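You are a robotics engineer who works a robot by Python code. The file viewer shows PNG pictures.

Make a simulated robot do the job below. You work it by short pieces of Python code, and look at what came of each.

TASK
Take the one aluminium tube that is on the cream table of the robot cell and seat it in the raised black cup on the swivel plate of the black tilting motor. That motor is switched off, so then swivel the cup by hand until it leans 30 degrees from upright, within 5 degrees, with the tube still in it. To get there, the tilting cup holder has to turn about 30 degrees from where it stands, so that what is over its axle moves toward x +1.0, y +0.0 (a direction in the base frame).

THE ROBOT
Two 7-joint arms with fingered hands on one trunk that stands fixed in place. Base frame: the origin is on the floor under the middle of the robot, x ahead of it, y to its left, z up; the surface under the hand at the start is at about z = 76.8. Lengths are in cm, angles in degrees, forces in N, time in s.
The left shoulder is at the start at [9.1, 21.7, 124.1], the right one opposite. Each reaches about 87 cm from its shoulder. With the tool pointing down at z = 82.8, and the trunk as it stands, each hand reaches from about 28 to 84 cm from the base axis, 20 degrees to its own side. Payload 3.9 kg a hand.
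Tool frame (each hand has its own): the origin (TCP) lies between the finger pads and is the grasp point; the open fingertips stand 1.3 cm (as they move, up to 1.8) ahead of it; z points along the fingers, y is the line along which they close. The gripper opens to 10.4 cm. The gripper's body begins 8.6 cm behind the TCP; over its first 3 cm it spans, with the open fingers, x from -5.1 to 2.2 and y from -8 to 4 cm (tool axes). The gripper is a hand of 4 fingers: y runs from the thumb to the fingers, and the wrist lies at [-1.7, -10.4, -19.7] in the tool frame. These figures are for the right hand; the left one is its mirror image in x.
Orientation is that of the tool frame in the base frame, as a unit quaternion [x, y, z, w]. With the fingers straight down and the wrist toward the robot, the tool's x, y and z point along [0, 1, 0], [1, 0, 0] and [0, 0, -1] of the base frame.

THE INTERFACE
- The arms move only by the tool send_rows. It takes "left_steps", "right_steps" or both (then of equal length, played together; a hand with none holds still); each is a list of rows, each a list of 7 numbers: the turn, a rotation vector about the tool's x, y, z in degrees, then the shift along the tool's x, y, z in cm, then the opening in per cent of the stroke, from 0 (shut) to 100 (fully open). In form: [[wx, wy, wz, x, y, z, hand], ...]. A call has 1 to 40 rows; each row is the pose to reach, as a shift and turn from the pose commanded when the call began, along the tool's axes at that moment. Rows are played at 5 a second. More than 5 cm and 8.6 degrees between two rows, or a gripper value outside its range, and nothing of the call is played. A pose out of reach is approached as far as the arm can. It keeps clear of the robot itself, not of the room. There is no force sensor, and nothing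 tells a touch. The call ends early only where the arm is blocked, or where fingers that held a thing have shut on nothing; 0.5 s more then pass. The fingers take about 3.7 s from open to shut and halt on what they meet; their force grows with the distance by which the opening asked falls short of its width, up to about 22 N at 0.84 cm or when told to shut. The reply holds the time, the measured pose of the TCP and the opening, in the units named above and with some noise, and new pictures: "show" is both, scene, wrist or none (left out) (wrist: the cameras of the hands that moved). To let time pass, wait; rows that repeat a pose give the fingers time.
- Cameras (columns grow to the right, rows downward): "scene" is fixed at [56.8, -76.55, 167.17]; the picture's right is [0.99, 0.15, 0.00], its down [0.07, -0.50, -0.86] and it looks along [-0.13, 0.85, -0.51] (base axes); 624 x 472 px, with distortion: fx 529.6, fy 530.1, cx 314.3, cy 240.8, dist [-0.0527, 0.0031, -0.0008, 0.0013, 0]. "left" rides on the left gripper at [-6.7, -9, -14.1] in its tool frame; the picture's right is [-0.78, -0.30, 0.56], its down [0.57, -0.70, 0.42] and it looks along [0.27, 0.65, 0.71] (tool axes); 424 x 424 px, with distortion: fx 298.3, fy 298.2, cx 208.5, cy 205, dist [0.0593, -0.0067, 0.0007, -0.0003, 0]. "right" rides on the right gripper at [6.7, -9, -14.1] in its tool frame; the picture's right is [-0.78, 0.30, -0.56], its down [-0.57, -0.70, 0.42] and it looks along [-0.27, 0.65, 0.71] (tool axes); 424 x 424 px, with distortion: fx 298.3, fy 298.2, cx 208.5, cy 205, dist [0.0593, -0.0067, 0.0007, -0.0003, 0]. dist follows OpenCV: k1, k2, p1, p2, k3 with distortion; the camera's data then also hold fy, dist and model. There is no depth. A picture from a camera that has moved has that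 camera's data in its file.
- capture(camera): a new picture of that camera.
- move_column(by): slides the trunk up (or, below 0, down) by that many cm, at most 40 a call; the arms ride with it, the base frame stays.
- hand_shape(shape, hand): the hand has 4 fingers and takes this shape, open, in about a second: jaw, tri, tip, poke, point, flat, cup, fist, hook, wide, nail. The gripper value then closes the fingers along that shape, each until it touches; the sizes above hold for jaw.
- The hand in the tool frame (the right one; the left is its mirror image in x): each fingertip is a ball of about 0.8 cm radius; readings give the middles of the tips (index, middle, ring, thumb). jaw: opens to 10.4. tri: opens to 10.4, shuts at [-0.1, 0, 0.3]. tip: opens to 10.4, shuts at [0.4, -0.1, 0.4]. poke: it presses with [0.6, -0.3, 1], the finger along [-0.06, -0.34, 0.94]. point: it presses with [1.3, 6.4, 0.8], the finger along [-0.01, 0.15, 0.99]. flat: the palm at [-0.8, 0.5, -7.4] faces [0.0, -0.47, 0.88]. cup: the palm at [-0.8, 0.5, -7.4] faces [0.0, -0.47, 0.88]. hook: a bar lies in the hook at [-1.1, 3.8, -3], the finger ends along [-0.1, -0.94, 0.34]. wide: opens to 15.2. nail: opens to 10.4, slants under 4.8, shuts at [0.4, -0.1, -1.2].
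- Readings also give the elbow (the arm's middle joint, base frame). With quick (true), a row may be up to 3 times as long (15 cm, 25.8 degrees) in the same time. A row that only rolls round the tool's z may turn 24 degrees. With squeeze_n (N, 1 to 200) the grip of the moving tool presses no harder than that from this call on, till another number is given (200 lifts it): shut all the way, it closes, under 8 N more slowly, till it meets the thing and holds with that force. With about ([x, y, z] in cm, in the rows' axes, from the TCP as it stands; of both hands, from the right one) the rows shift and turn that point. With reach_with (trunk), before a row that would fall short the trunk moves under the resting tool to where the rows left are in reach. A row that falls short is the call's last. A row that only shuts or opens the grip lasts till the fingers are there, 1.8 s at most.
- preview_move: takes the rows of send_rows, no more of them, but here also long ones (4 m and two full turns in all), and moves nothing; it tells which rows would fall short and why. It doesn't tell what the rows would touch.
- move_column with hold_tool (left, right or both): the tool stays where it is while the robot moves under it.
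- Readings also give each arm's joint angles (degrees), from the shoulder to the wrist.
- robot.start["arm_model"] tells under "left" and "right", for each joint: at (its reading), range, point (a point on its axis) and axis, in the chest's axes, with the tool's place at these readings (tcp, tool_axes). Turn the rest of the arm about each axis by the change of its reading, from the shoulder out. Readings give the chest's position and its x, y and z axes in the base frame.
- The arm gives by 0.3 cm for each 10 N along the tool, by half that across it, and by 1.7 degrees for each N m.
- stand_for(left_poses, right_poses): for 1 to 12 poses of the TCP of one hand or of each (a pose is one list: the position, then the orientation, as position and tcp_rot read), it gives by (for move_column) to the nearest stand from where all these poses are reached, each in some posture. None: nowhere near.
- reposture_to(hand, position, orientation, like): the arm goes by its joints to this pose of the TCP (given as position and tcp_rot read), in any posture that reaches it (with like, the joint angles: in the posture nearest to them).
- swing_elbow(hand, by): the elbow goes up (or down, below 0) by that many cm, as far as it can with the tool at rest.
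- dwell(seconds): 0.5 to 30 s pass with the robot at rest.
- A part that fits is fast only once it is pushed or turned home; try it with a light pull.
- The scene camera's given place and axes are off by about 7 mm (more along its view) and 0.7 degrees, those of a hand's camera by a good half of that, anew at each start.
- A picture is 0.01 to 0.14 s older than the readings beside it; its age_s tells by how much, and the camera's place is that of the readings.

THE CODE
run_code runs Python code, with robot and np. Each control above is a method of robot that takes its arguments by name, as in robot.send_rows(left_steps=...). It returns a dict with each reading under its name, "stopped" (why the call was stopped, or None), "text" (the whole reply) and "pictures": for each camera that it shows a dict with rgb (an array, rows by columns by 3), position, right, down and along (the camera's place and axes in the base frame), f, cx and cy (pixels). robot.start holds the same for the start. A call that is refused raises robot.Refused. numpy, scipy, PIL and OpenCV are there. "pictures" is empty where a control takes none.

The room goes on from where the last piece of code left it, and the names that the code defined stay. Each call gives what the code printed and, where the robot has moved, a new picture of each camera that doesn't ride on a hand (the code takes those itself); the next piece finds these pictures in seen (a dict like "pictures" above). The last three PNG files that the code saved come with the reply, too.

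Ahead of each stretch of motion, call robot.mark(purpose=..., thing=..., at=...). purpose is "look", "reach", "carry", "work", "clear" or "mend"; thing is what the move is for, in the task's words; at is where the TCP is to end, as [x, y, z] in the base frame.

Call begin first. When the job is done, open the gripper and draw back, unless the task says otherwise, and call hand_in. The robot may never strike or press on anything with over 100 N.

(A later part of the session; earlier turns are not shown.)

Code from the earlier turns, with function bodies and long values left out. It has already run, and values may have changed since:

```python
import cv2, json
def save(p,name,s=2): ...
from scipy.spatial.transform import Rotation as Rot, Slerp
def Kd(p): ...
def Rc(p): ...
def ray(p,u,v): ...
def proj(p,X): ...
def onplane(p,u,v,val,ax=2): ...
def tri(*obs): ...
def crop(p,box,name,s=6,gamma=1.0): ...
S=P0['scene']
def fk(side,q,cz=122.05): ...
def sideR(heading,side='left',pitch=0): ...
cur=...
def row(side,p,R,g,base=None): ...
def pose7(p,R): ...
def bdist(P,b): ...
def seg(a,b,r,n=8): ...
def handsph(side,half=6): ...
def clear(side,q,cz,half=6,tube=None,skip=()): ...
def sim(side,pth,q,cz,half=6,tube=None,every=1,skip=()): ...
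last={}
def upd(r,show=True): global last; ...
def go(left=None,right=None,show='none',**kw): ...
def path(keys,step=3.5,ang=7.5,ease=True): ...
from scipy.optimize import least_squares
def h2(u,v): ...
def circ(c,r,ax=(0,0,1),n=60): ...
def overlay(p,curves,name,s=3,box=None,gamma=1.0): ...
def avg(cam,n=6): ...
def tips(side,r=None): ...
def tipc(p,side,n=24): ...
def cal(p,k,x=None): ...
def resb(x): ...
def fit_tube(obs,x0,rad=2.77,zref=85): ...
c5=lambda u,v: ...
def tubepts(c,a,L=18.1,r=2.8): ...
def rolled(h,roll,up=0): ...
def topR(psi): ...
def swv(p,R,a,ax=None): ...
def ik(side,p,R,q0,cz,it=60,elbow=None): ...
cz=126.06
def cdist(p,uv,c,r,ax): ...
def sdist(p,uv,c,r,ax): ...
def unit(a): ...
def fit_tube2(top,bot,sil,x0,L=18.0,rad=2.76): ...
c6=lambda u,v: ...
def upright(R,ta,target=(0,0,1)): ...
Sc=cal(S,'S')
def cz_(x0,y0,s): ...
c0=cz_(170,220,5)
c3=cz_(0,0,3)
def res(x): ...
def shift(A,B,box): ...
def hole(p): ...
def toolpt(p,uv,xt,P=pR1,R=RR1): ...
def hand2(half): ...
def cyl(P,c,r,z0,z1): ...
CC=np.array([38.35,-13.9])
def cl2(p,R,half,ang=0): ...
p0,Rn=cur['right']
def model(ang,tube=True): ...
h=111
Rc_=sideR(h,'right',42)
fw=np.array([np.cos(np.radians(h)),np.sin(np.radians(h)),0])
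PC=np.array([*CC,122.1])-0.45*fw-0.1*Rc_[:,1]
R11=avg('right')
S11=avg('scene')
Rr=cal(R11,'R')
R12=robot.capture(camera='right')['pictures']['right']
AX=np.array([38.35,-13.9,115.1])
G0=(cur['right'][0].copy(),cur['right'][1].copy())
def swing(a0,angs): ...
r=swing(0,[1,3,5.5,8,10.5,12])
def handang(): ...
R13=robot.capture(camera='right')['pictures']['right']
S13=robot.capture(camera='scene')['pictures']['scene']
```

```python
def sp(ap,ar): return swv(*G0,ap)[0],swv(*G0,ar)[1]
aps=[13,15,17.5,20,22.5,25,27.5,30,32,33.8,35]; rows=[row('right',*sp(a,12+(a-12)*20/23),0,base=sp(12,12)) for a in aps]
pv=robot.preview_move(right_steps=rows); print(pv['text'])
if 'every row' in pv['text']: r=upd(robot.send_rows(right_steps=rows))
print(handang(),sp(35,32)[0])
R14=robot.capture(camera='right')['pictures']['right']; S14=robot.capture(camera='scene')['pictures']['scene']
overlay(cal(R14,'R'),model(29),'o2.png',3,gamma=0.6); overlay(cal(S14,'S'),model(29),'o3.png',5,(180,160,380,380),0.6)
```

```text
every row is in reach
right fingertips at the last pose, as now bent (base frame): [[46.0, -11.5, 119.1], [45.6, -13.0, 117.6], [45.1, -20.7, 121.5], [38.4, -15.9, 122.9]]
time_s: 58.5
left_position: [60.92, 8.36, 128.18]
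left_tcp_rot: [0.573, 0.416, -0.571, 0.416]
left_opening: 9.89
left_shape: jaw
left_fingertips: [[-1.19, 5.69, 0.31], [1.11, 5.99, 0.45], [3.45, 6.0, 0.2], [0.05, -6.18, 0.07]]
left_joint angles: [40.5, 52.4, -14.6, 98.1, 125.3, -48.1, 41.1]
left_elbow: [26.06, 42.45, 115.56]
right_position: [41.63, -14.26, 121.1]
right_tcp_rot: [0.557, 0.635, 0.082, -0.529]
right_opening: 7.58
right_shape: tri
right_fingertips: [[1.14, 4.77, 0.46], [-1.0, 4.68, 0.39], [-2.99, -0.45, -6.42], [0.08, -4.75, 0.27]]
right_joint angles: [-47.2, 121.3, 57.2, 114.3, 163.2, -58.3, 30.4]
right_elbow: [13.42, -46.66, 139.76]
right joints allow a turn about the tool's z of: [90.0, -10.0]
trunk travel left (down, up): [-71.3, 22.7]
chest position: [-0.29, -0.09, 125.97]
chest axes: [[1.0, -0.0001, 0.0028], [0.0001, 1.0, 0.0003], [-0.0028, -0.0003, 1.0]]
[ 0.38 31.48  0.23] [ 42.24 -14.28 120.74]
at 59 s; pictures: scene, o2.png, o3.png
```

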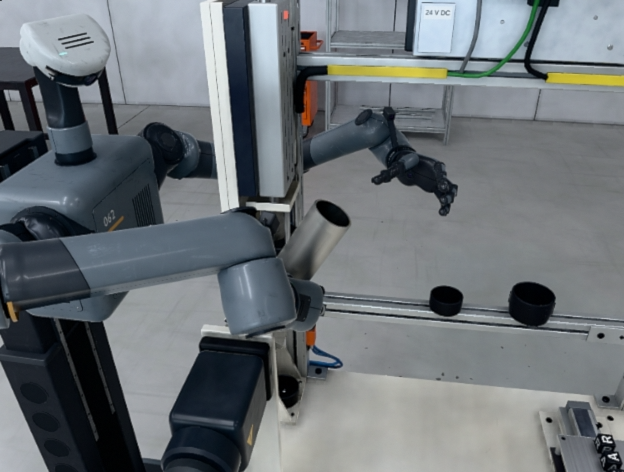

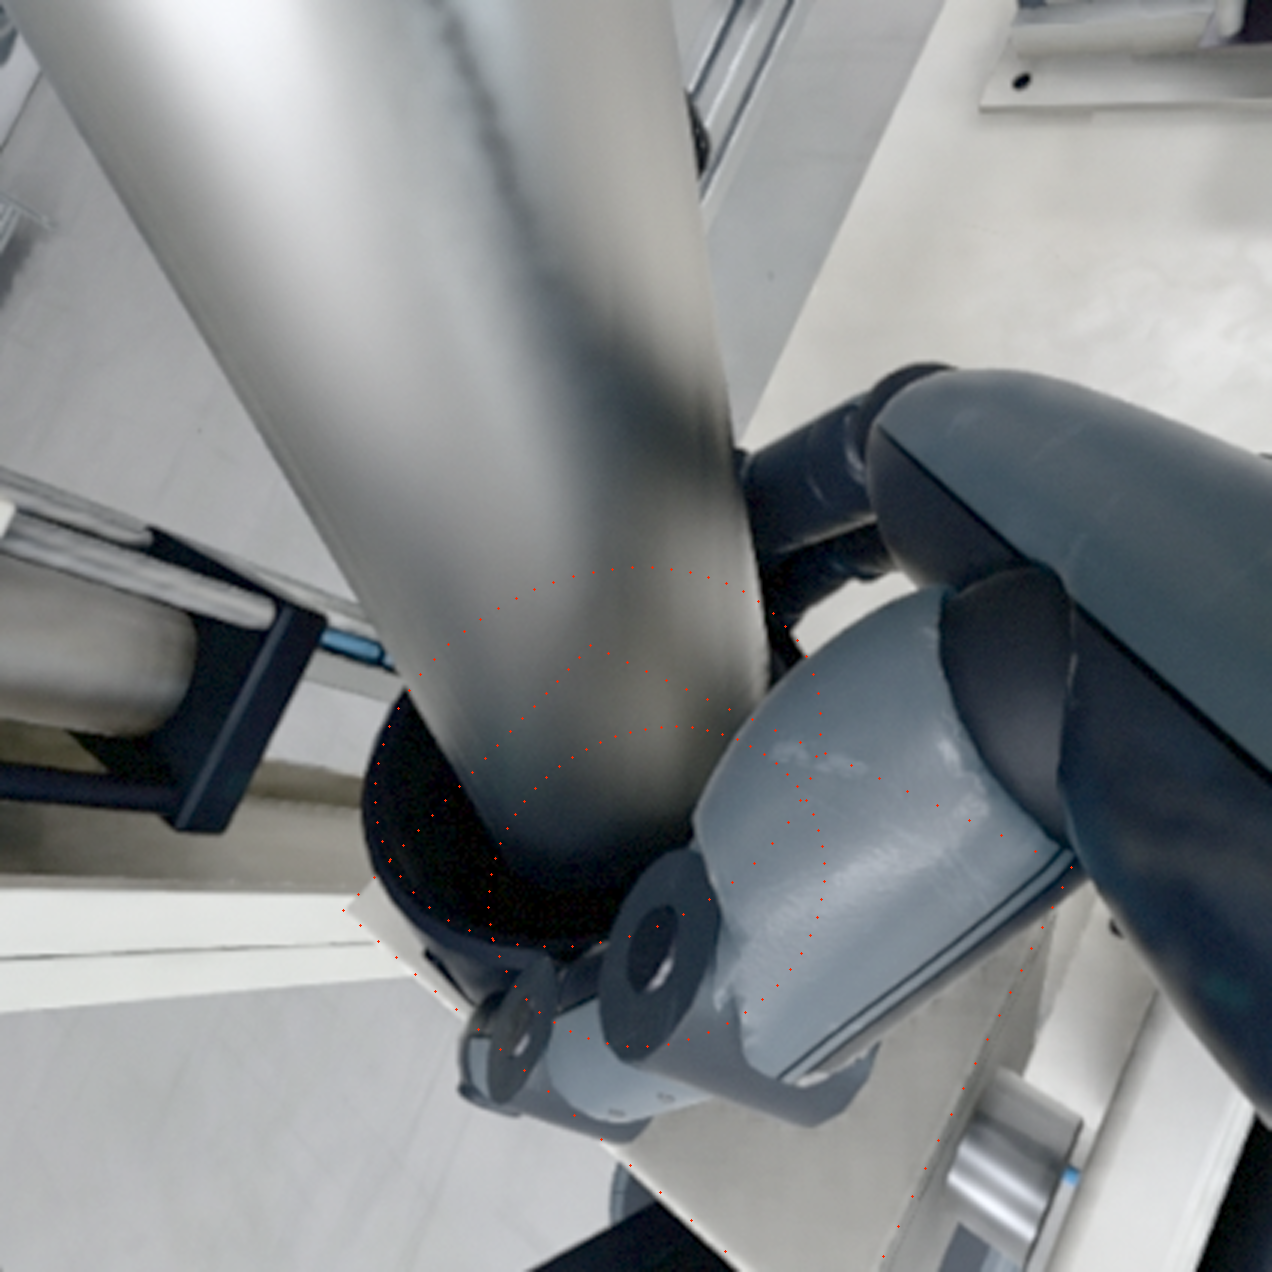

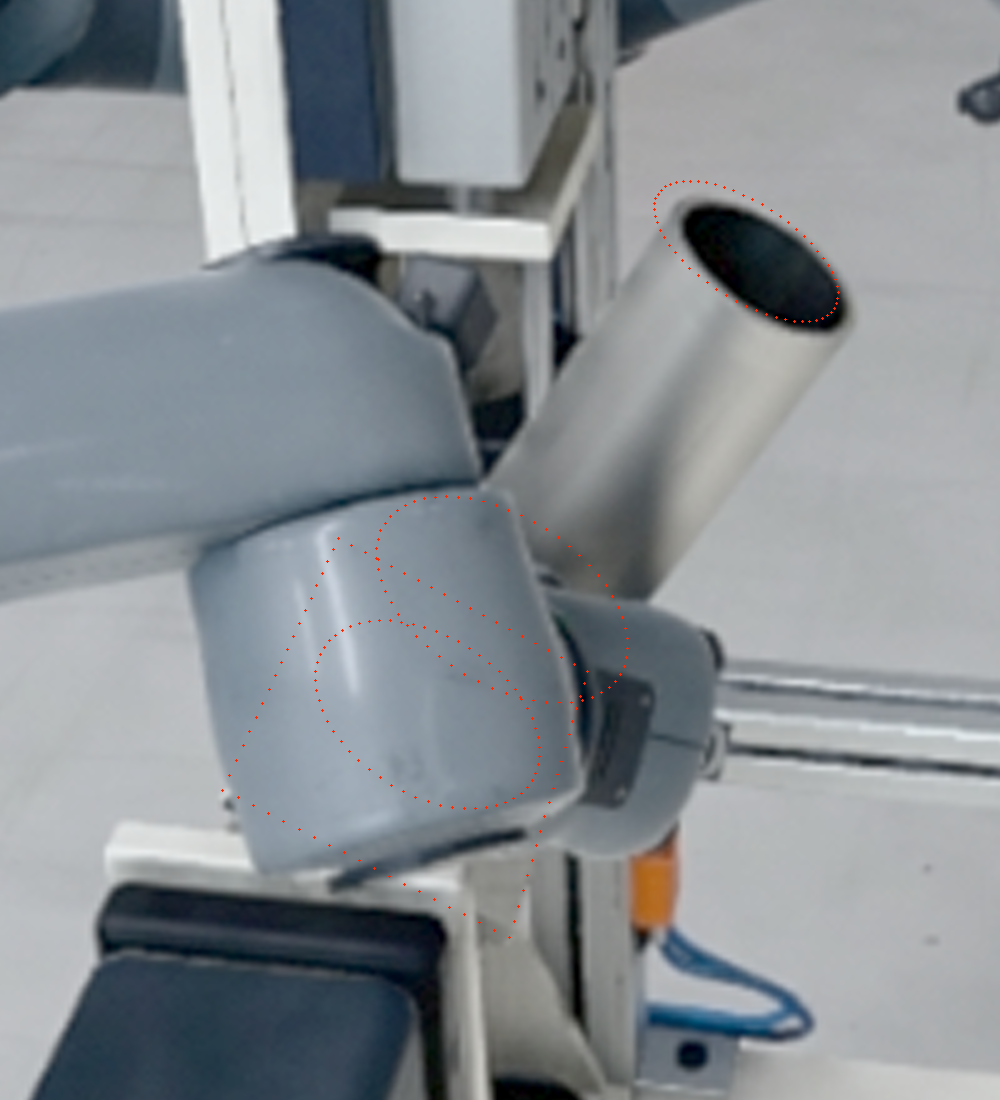

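```python
def edge_pts(p,ang,az):
    # dark-to-bright edge of the rim's outer silhouette near the model's circle
    g=cv2.cvtColor(p['rgb'],cv2.COLOR_RGB2GRAY).astype(float); from scipy.ndimage import map_coordinates
    M=Rot.from_euler('y',ang,degrees=True).as_matrix(); c=AX+M@(np.array([*CC,123.6])-AX); uc=proj(p,c)[0]; out=[]
    for t in np.radians(az):
        u=proj(p,c+M@np.array([4.05*np.cos(t),4.05*np.sin(t),0]))[0]; d=unit(u-uc); s=np.arange(-9,9,0.1)
        v=map_coordinates(g,[u[1]+d[1]*s,u[0]+d[0]*s],order=1); i=np.argmax(v>65)
        if i>0: out.append(u+d*s[i])
    return out
def fit_ang(p,pts_,a0):
    def res(x):
        M=Rot.from_euler('y',x[0],degrees=True).as_matrix(); c=AX+M@(np.array([*CC,123.6])-AX); return [cdist(p,u,c,4.05,M[:,2]) for u in pts_]
    f=least_squares(res,[a0+0.1],loss='soft_l1'); return f.x,f.fun
for P_,a0 in ((R11,0),(R12,0),(R13,5),(R14,27)):
    p=cal(P_,'R'); e=edge_pts(p,a0,np.arange(125,160,5)); print(fit_ang(p,e,a0),np.array(e)[[0,-1]].ravel()*3)
for P_,us in ((R12,[(995,1076),(1069,1122),(943,1217),(1012,1262)]),(R14,[(1005,1069),(1081,1117),(948,1207),(1028,1263)])):
    p=cal(P_,'R'); f=least_squares(lambda x:[sdist(p,c3(*u),np.array([x[0],-22,115.1]),x[1],np.array([0,1.,0])) for u in us],[38.3,1.3]); print(f.x)
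```

```text
(array([-2.12]), array([-1.19, -3.8 , -3.56,  0.33,  1.71, -0.85,  3.09])) [375.33 741.81 378.4  835.65]
(array([-1.19]), array([-1.55, -4.53, -0.99,  0.44,  0.48,  0.81])) [378.05 741.74 379.62 836.09]
(array([5.12]), array([-1.13, -0.51, -0.35, -0.  ,  0.26,  0.13,  0.39])) [370.87 767.17 376.6  865.55]
(array([25.97]), array([-0.54, -0.81, -1.12, -0.03,  0.42,  0.79])) [367.51 757.67 366.73 857.61]
[38.37  1.34]
[38.32  1.34]
at 59 s; pictures: none, as the robot has not moved
```

```python
rows=[row('right',*sp(a,b),0,base=sp(35,32)) for a,b in ((36.2,32.4),(37.5,32.8),(38.3,33))]
pv=robot.preview_move(right_steps=rows); print(pv['text'])
if 'every row' in pv['text']: r=upd(robot.send_rows(right_steps=rows))
R15=robot.capture(camera='right')['pictures']['right']
p=cal(R15,'R'); print(fit_ang(p,edge_pts(p,30,np.arange(125,160,5)),30))
overlay(p,model(30),'o2.png',3,gamma=0.6)
# plan the way out (no motion)
pa,Ra=sp(30,32)
out=path([(pa,Ra,100),(pa-7*Ra[:,2],Ra,100),(pa-14*Ra[:,2]+[-1,-1,0],Ra,100)],step=2)
for k in out: print(k[0],{a:b for a,b in cl2(k[0],k[1],6,30).items() if b[0]<3})
sim('right',out,last['right_joint angles'],cz,every=2,skip=('cup',))
print(robot.preview_move(right_steps=[row('right',*k,base=sp(38.3,33)) for k in out])['text'])
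```

```text
every row is in reach
right fingertips at the last pose, as now bent (base frame): [[46.3, -11.5, 118.8], [45.8, -13.0, 117.3], [45.5, -20.7, 121.3], [38.8, -15.7, 123.0]]
time_s: 59.5
left_position: [60.84, 8.39, 128.22]
left_tcp_rot: [0.574, 0.416, -0.569, 0.416]
left_opening: 9.89
left_shape: jaw
left_fingertips: [[-1.19, 5.69, 0.31], [1.11, 5.99, 0.45], [3.45, 6.0, 0.2], [0.05, -6.18, 0.07]]
left_joint angles: [40.5, 52.4, -14.6, 98.1, 125.3, -48.1, 41.1]
left_elbow: [26.06, 42.45, 115.56]
right_position: [41.76, -14.25, 120.9]
right_tcp_rot: [0.555, 0.632, 0.076, -0.536]
right_opening: 7.48
right_shape: tri
right_fingertips: [[1.14, 4.77, 0.46], [-1.17, 4.65, 0.36], [-2.99, -0.45, -6.42], [0.08, -4.75, 0.27]]
right_joint angles: [-48.0, 122.7, 57.2, 112.8, 164.5, -59.1, 29.8]
right_elbow: [13.93, -46.23, 139.8]
right joints allow a turn about the tool's z of: [80.0, 0.0]
trunk travel left (down, up): [-71.3, 22.7]
chest position: [-0.38, -0.05, 126.07]
chest axes: [[1.0, -0.0002, 0.0033], [0.0002, 1.0, 0.0003], [-0.0033, -0.0003, 1.0]]
(array([28.96]), array([ 0.2 , -0.97, -3.89,  0.1 ,  0.37,  0.56]))
[ 42.34 -14.88 121.46] {'tube': (1.8, 'fin'), 'cup': (0.5, 'thumb'), 'plate': (2.4, 'tip'), 'mount': (1.9, 'ring')}
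[ 43.38 -15.99 122.18] {'tube': (2.1, 'tip'), 'cup': (1.3, 'tip'), 'mount': (2.2, 'ring')}
[ 44.48 -17.29 122.98] {'tube': (2.6, 'tip'), 'cup': (2.2, 'tip'), 'mount': (2.9, 'ring')}
[ 45.49 -18.65 123.78] {}
[ 46.42 -20.07 124.57] {}
[ 47.28 -21.55 125.35] {}
[ 48.06 -23.07 126.12] {}
[ 48.63 -24.32 126.73] {}
[ 48.89 -24.96 127.03] {}
0 [ 42.3 -14.9 121.5] [-47. 122.  57. 113. 163. -60.  31.] 0.0 elb [ 13.6 -46.7 139.9] {'hand': ('mount', 2.8), 'arm': ('motor', 9.7)}
2 [ 44.5 -17.3 123. ] [-51. 123.  61. 105. 164. -65.  29.] 0.0 elb [ 14.5 -46.3 140. ] {'hand': ('mount', 4.8), 'arm': ('motor', 11.5)}
4 [ 46.4 -20.1 124.6] [-56. 125.  66.  97. 164. -72.  27.] 0.0 elb [ 15.4 -46.  139.9] {'hand': ('mount', 5.8), 'arm': ('motor', 13.2)}
6 [ 48.1 -23.1 126.1] [-60. 127.  70.  88. 164. -78.  25.] 0.0 elb [ 16.3 -45.6 139.8] {'hand': ('mount', 7.4), 'arm': ('motor', 14.5)}
8 [ 48.9 -25.  127. ] [-62. 128.  71.  83. 164. -82.  24.] 0.0 elb [ 16.9 -45.4 139.8] {'hand': ('mount', 8.4), 'arm': ('motor', 15.2)}
every row is in reach
right fingertips at the last pose, as now bent (base frame): [[52.7, -22.2, 125.4], [52.1, -23.7, 123.9], [51.8, -31.4, 127.8], [45.1, -26.4, 129.4]]
at 60 s; pictures: scene, o2.png
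```

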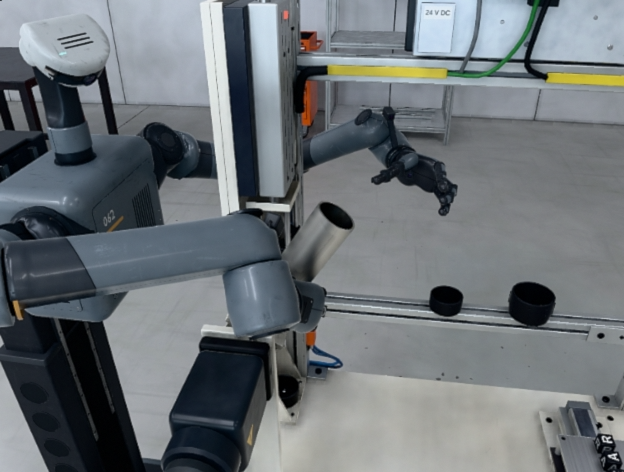

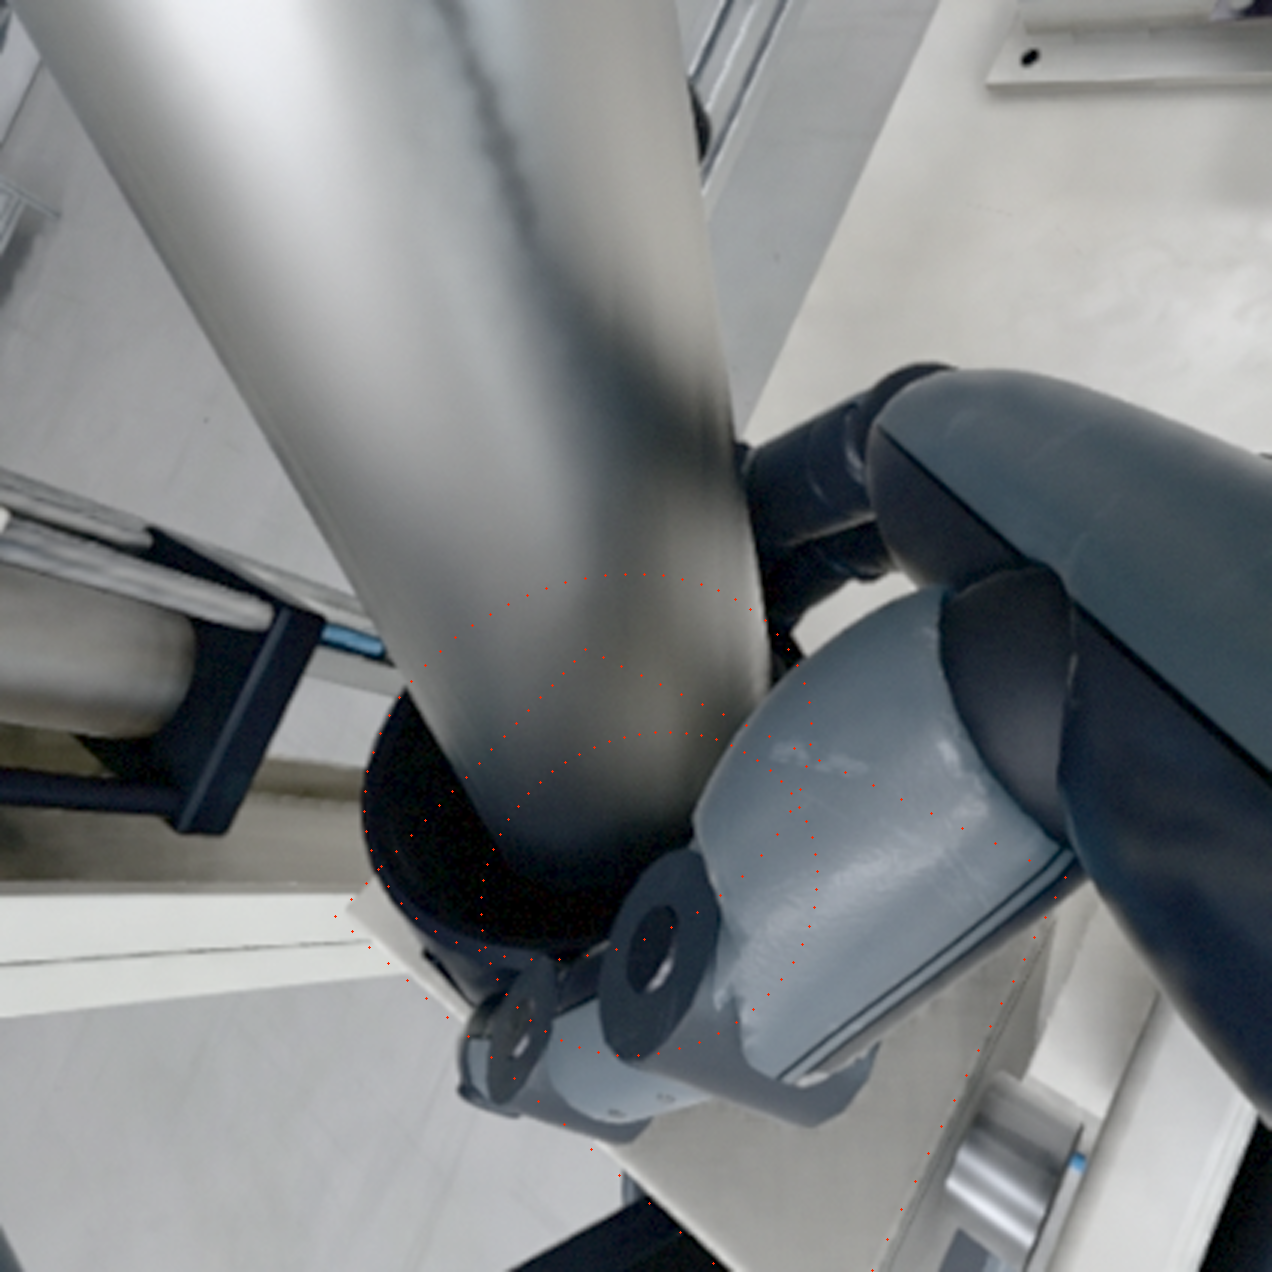

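```python
pa,Ra=sp(31,32); END=np.array([40,-27,140.])
out=[(pa,Ra,0),(pa,Ra,100)]+path([(pa,Ra,100),(pa-7*Ra[:,2],Ra,100),(pa-11*Ra[:,2]+[-1.5,-1.5,2],Ra,100),(END,sideR(105,'right',45),100)],step=2.4)
for k in out[2:]: print(k[0],{a:b for a,b in cl2(k[0],k[1],6,30).items() if b[0]<4})
rows=[row('right',*k,base=sp(38.3,33)) for k in out]
pv=robot.preview_move(right_steps=rows); print(pv['text'])
if 'every row' in pv['text'] and min(b[0] for k in out[2:] for b in cl2(k[0],k[1],6,30).values())>0.1:
    robot.mark(purpose='clear',thing='raised black cup',at=[float(x) for x in END])
    r=upd(robot.send_rows(right_steps=rows))
R16=robot.capture(camera='right')['pictures']['right']; S16=robot.capture(camera='scene')['pictures']['scene']
overlay(cal(R16,'R'),model(30),'o2.png',3,gamma=0.6); overlay(cal(S16,'S'),model(30),'o3.png',6,(190,180,380,370),0.6)
```

```text
[ 42.71 -15.01 121.36] {'tube': (1.8, 'thumb'), 'cup': (0.4, 'thumb'), 'plate': (2.7, 'tip'), 'mount': (1.9, 'ring'), 'motor': (3.4, 'ring')}
[ 44.17 -16.4  122.15] {'tube': (2.5, 'thumb'), 'cup': (1.2, 'tip'), 'mount': (2.5, 'ring'), 'motor': (3.8, 'ring')}
[ 45.45 -18.09 123.25] {'tube': (3.4, 'tip'), 'cup': (2.8, 'tip'), 'mount': (3.8, 'ring')}
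[ 46.15 -19.95 124.57] {'tube': (3.9, 'tip')}
[ 46.56 -21.84 125.99] {}
[ 46.75 -23.43 127.76] {}
[ 46.46 -24.52 129.87] {}
[ 45.72 -25.43 131.96] {}
[ 44.64 -26.12 133.99] {}
[ 43.34 -26.6  135.94] {}
[ 41.88 -26.89 137.83] {}
[ 40.64 -26.99 139.29] {}
[ 40. -27. 140.] {}
every row is in reach
right fingertips at the last pose, as now bent (base frame): [[44.4, -24.7, 140.6], [44.6, -26.3, 139.1], [41.4, -33.6, 142.5], [35.4, -28.0, 140.0]]
time_s: 64.7
left_position: [61.21, 8.42, 128.12]
left_tcp_rot: [0.573, 0.416, -0.571, 0.416]
left_opening: 9.89
left_shape: jaw
left_fingertips: [[-1.19, 5.69, 0.31], [1.11, 5.99, 0.45], [3.45, 6.0, 0.2], [0.05, -6.18, 0.07]]
left_joint angles: [40.3, 52.3, -14.6, 98.1, 125.3, -48.2, 40.9]
left_elbow: [26.04, 42.06, 115.73]
right_position: [40.22, -27.01, 140.1]
right_tcp_rot: [0.564, 0.732, 0.234, -0.301]
right_opening: 9.97
right_shape: tri
right_fingertips: [[1.24, 5.68, 0.25], [-1.0, 5.95, 0.44], [-3.04, -0.6, -5.4], [0.05, -6.02, 0.07]]
right_joint angles: [-38.1, 98.3, 81.1, 109.7, 144.5, -75.7, 34.3]
right_elbow: [5.37, -50.38, 133.72]
right joints allow a turn about the tool's z of: [80.0, -30.0]
trunk travel left (down, up): [-71.3, 22.7]
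chest position: [0.01, -0.08, 126.07]
chest axes: [[1.0, 0.0, -0.0001], [0.0, 1.0, 0.0001], [0.0001, -0.0001, 1.0]]
at 65 s; pictures: scene, o2.png, o3.png
```

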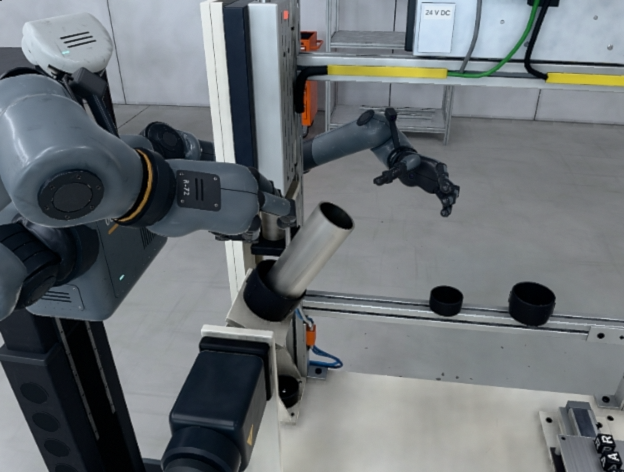

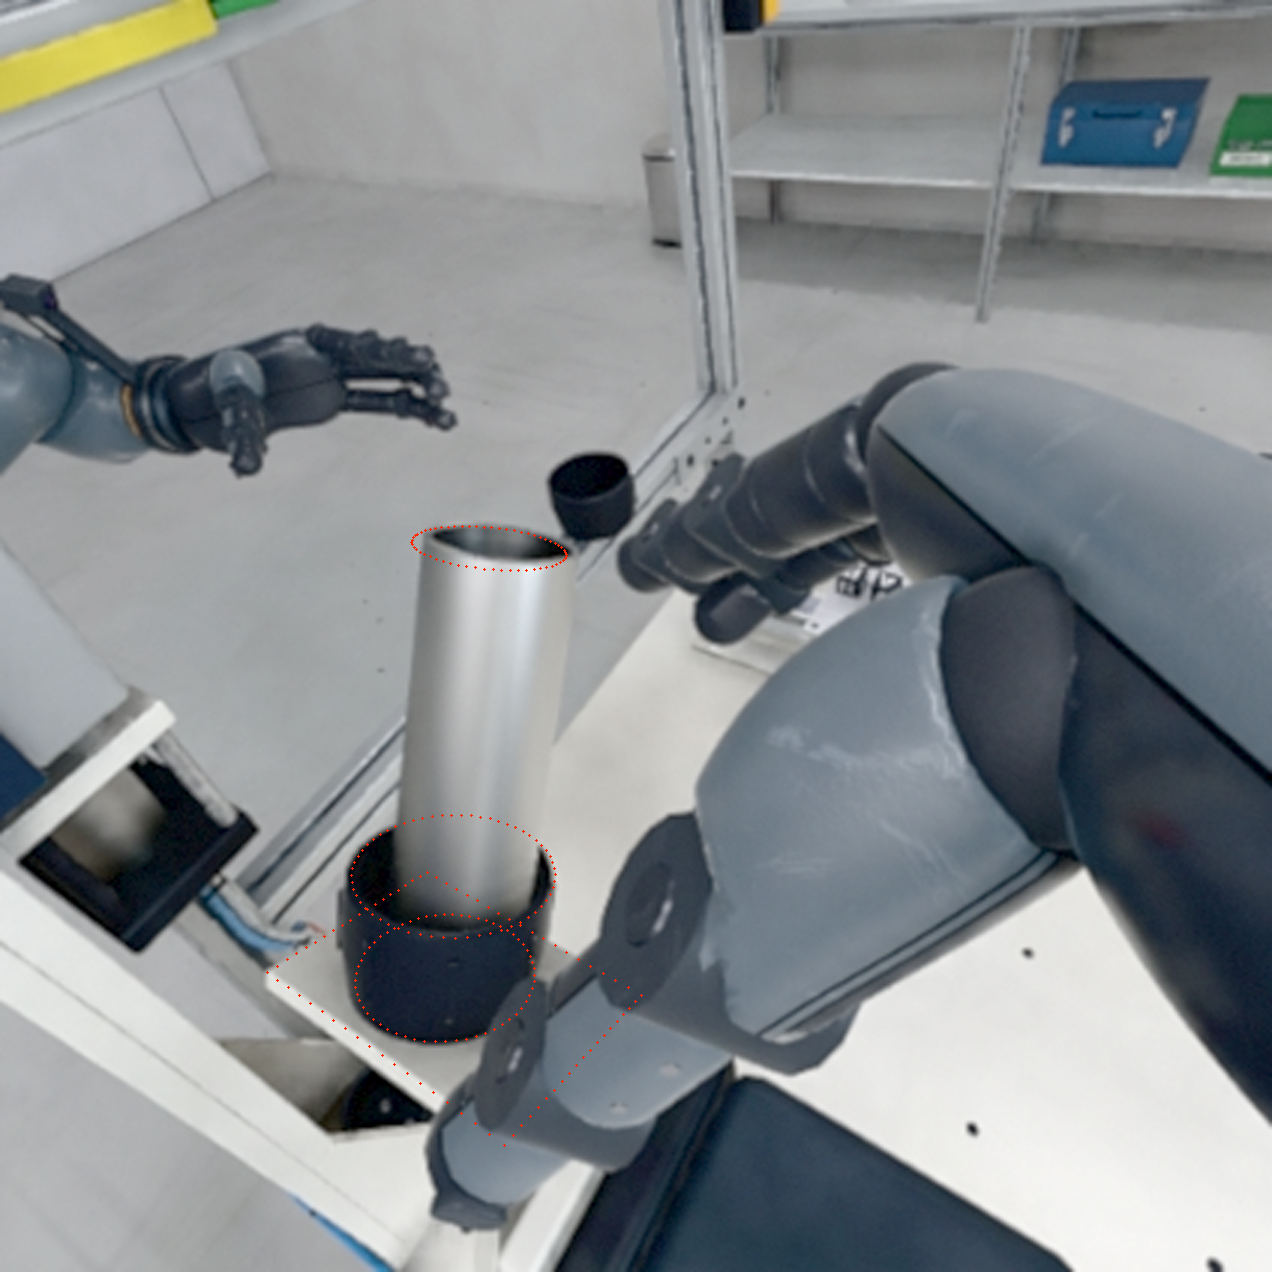

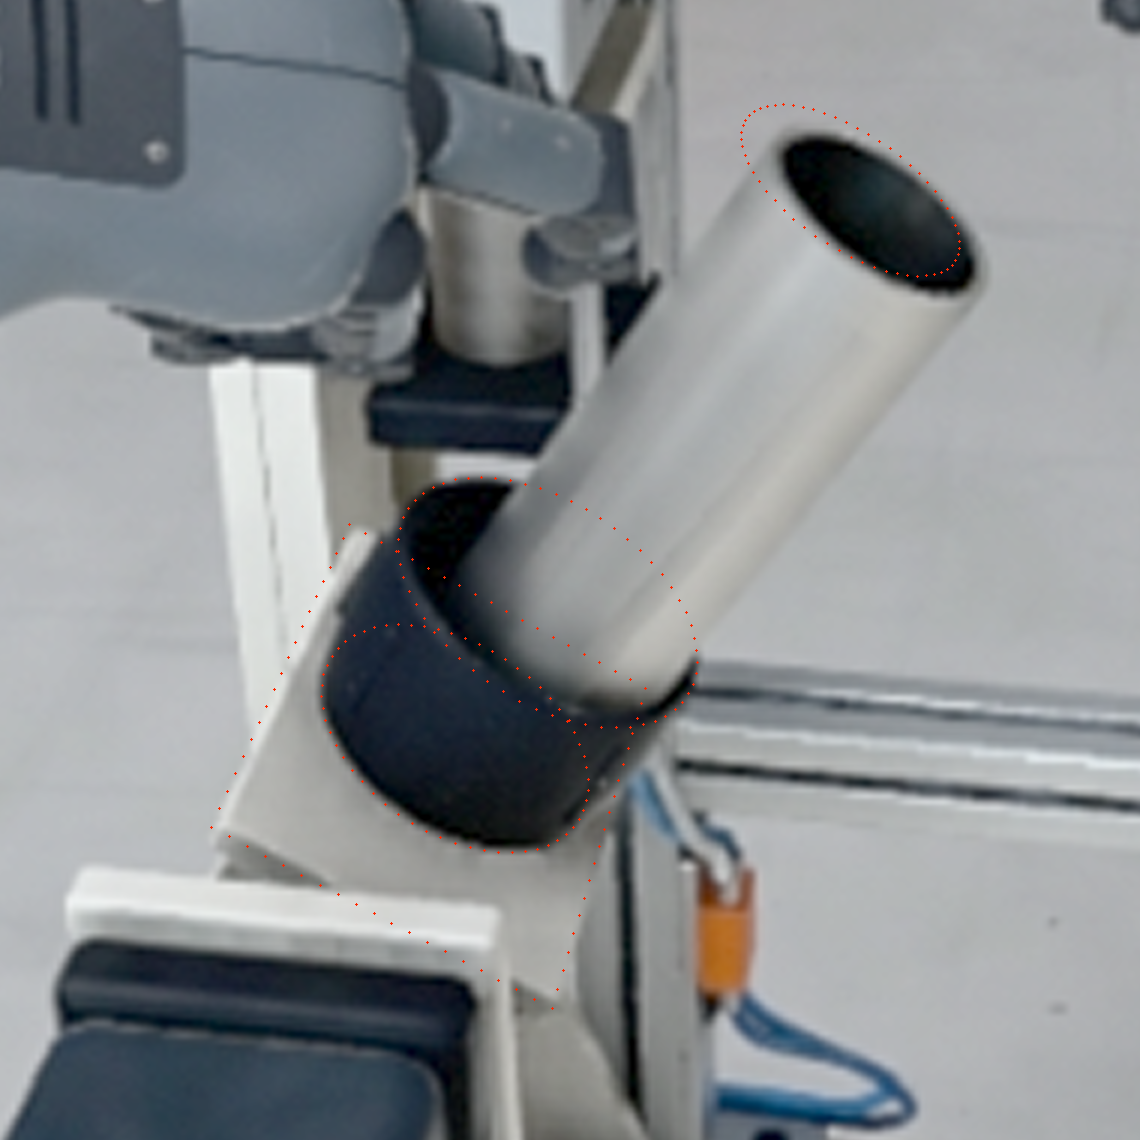

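```python
cf=cz_(190,180,6); A=onplane(Sc,*cf(222,830),-21,1); B=onplane(Sc,*cf(557,997),-21,1)
print('plate angle',np.degrees(np.arctan2(A[2]-B[2],B[0]-A[0])),A,B)
import time; time.sleep(2)
S17=robot.capture(camera='scene')['pictures']['scene']
print('tube top shift',shift(S16,S17,(305,192,365,245)),'cup shift',shift(S16,S17,(225,255,310,330)))
print('dice shift',shift(S,S17,(560,410,624,472)),'rail cups',shift(S,S17,(420,275,565,330)))
```

```text
plate angle 27.931465940459315 [ 36.28 -21.   120.3 ] [ 43.96 -21.   116.23]
tube top shift ((-0.006941218915859082, 0.05385260162740124), 0.9564679602046072) cup shift ((-0.0434978498849361, 0.521043070292265), 0.9778590791490342)
dice shift ((-0.01621342384918023, 0.025844772664470383), 0.9926301731029525) rail cups ((0.019834281790508612, -0.022955289069432894), 0.997801147143046)
at 65 s; pictures: none, as the robot has not moved
```

Request:
hand_in()

```text
Handed in.
```

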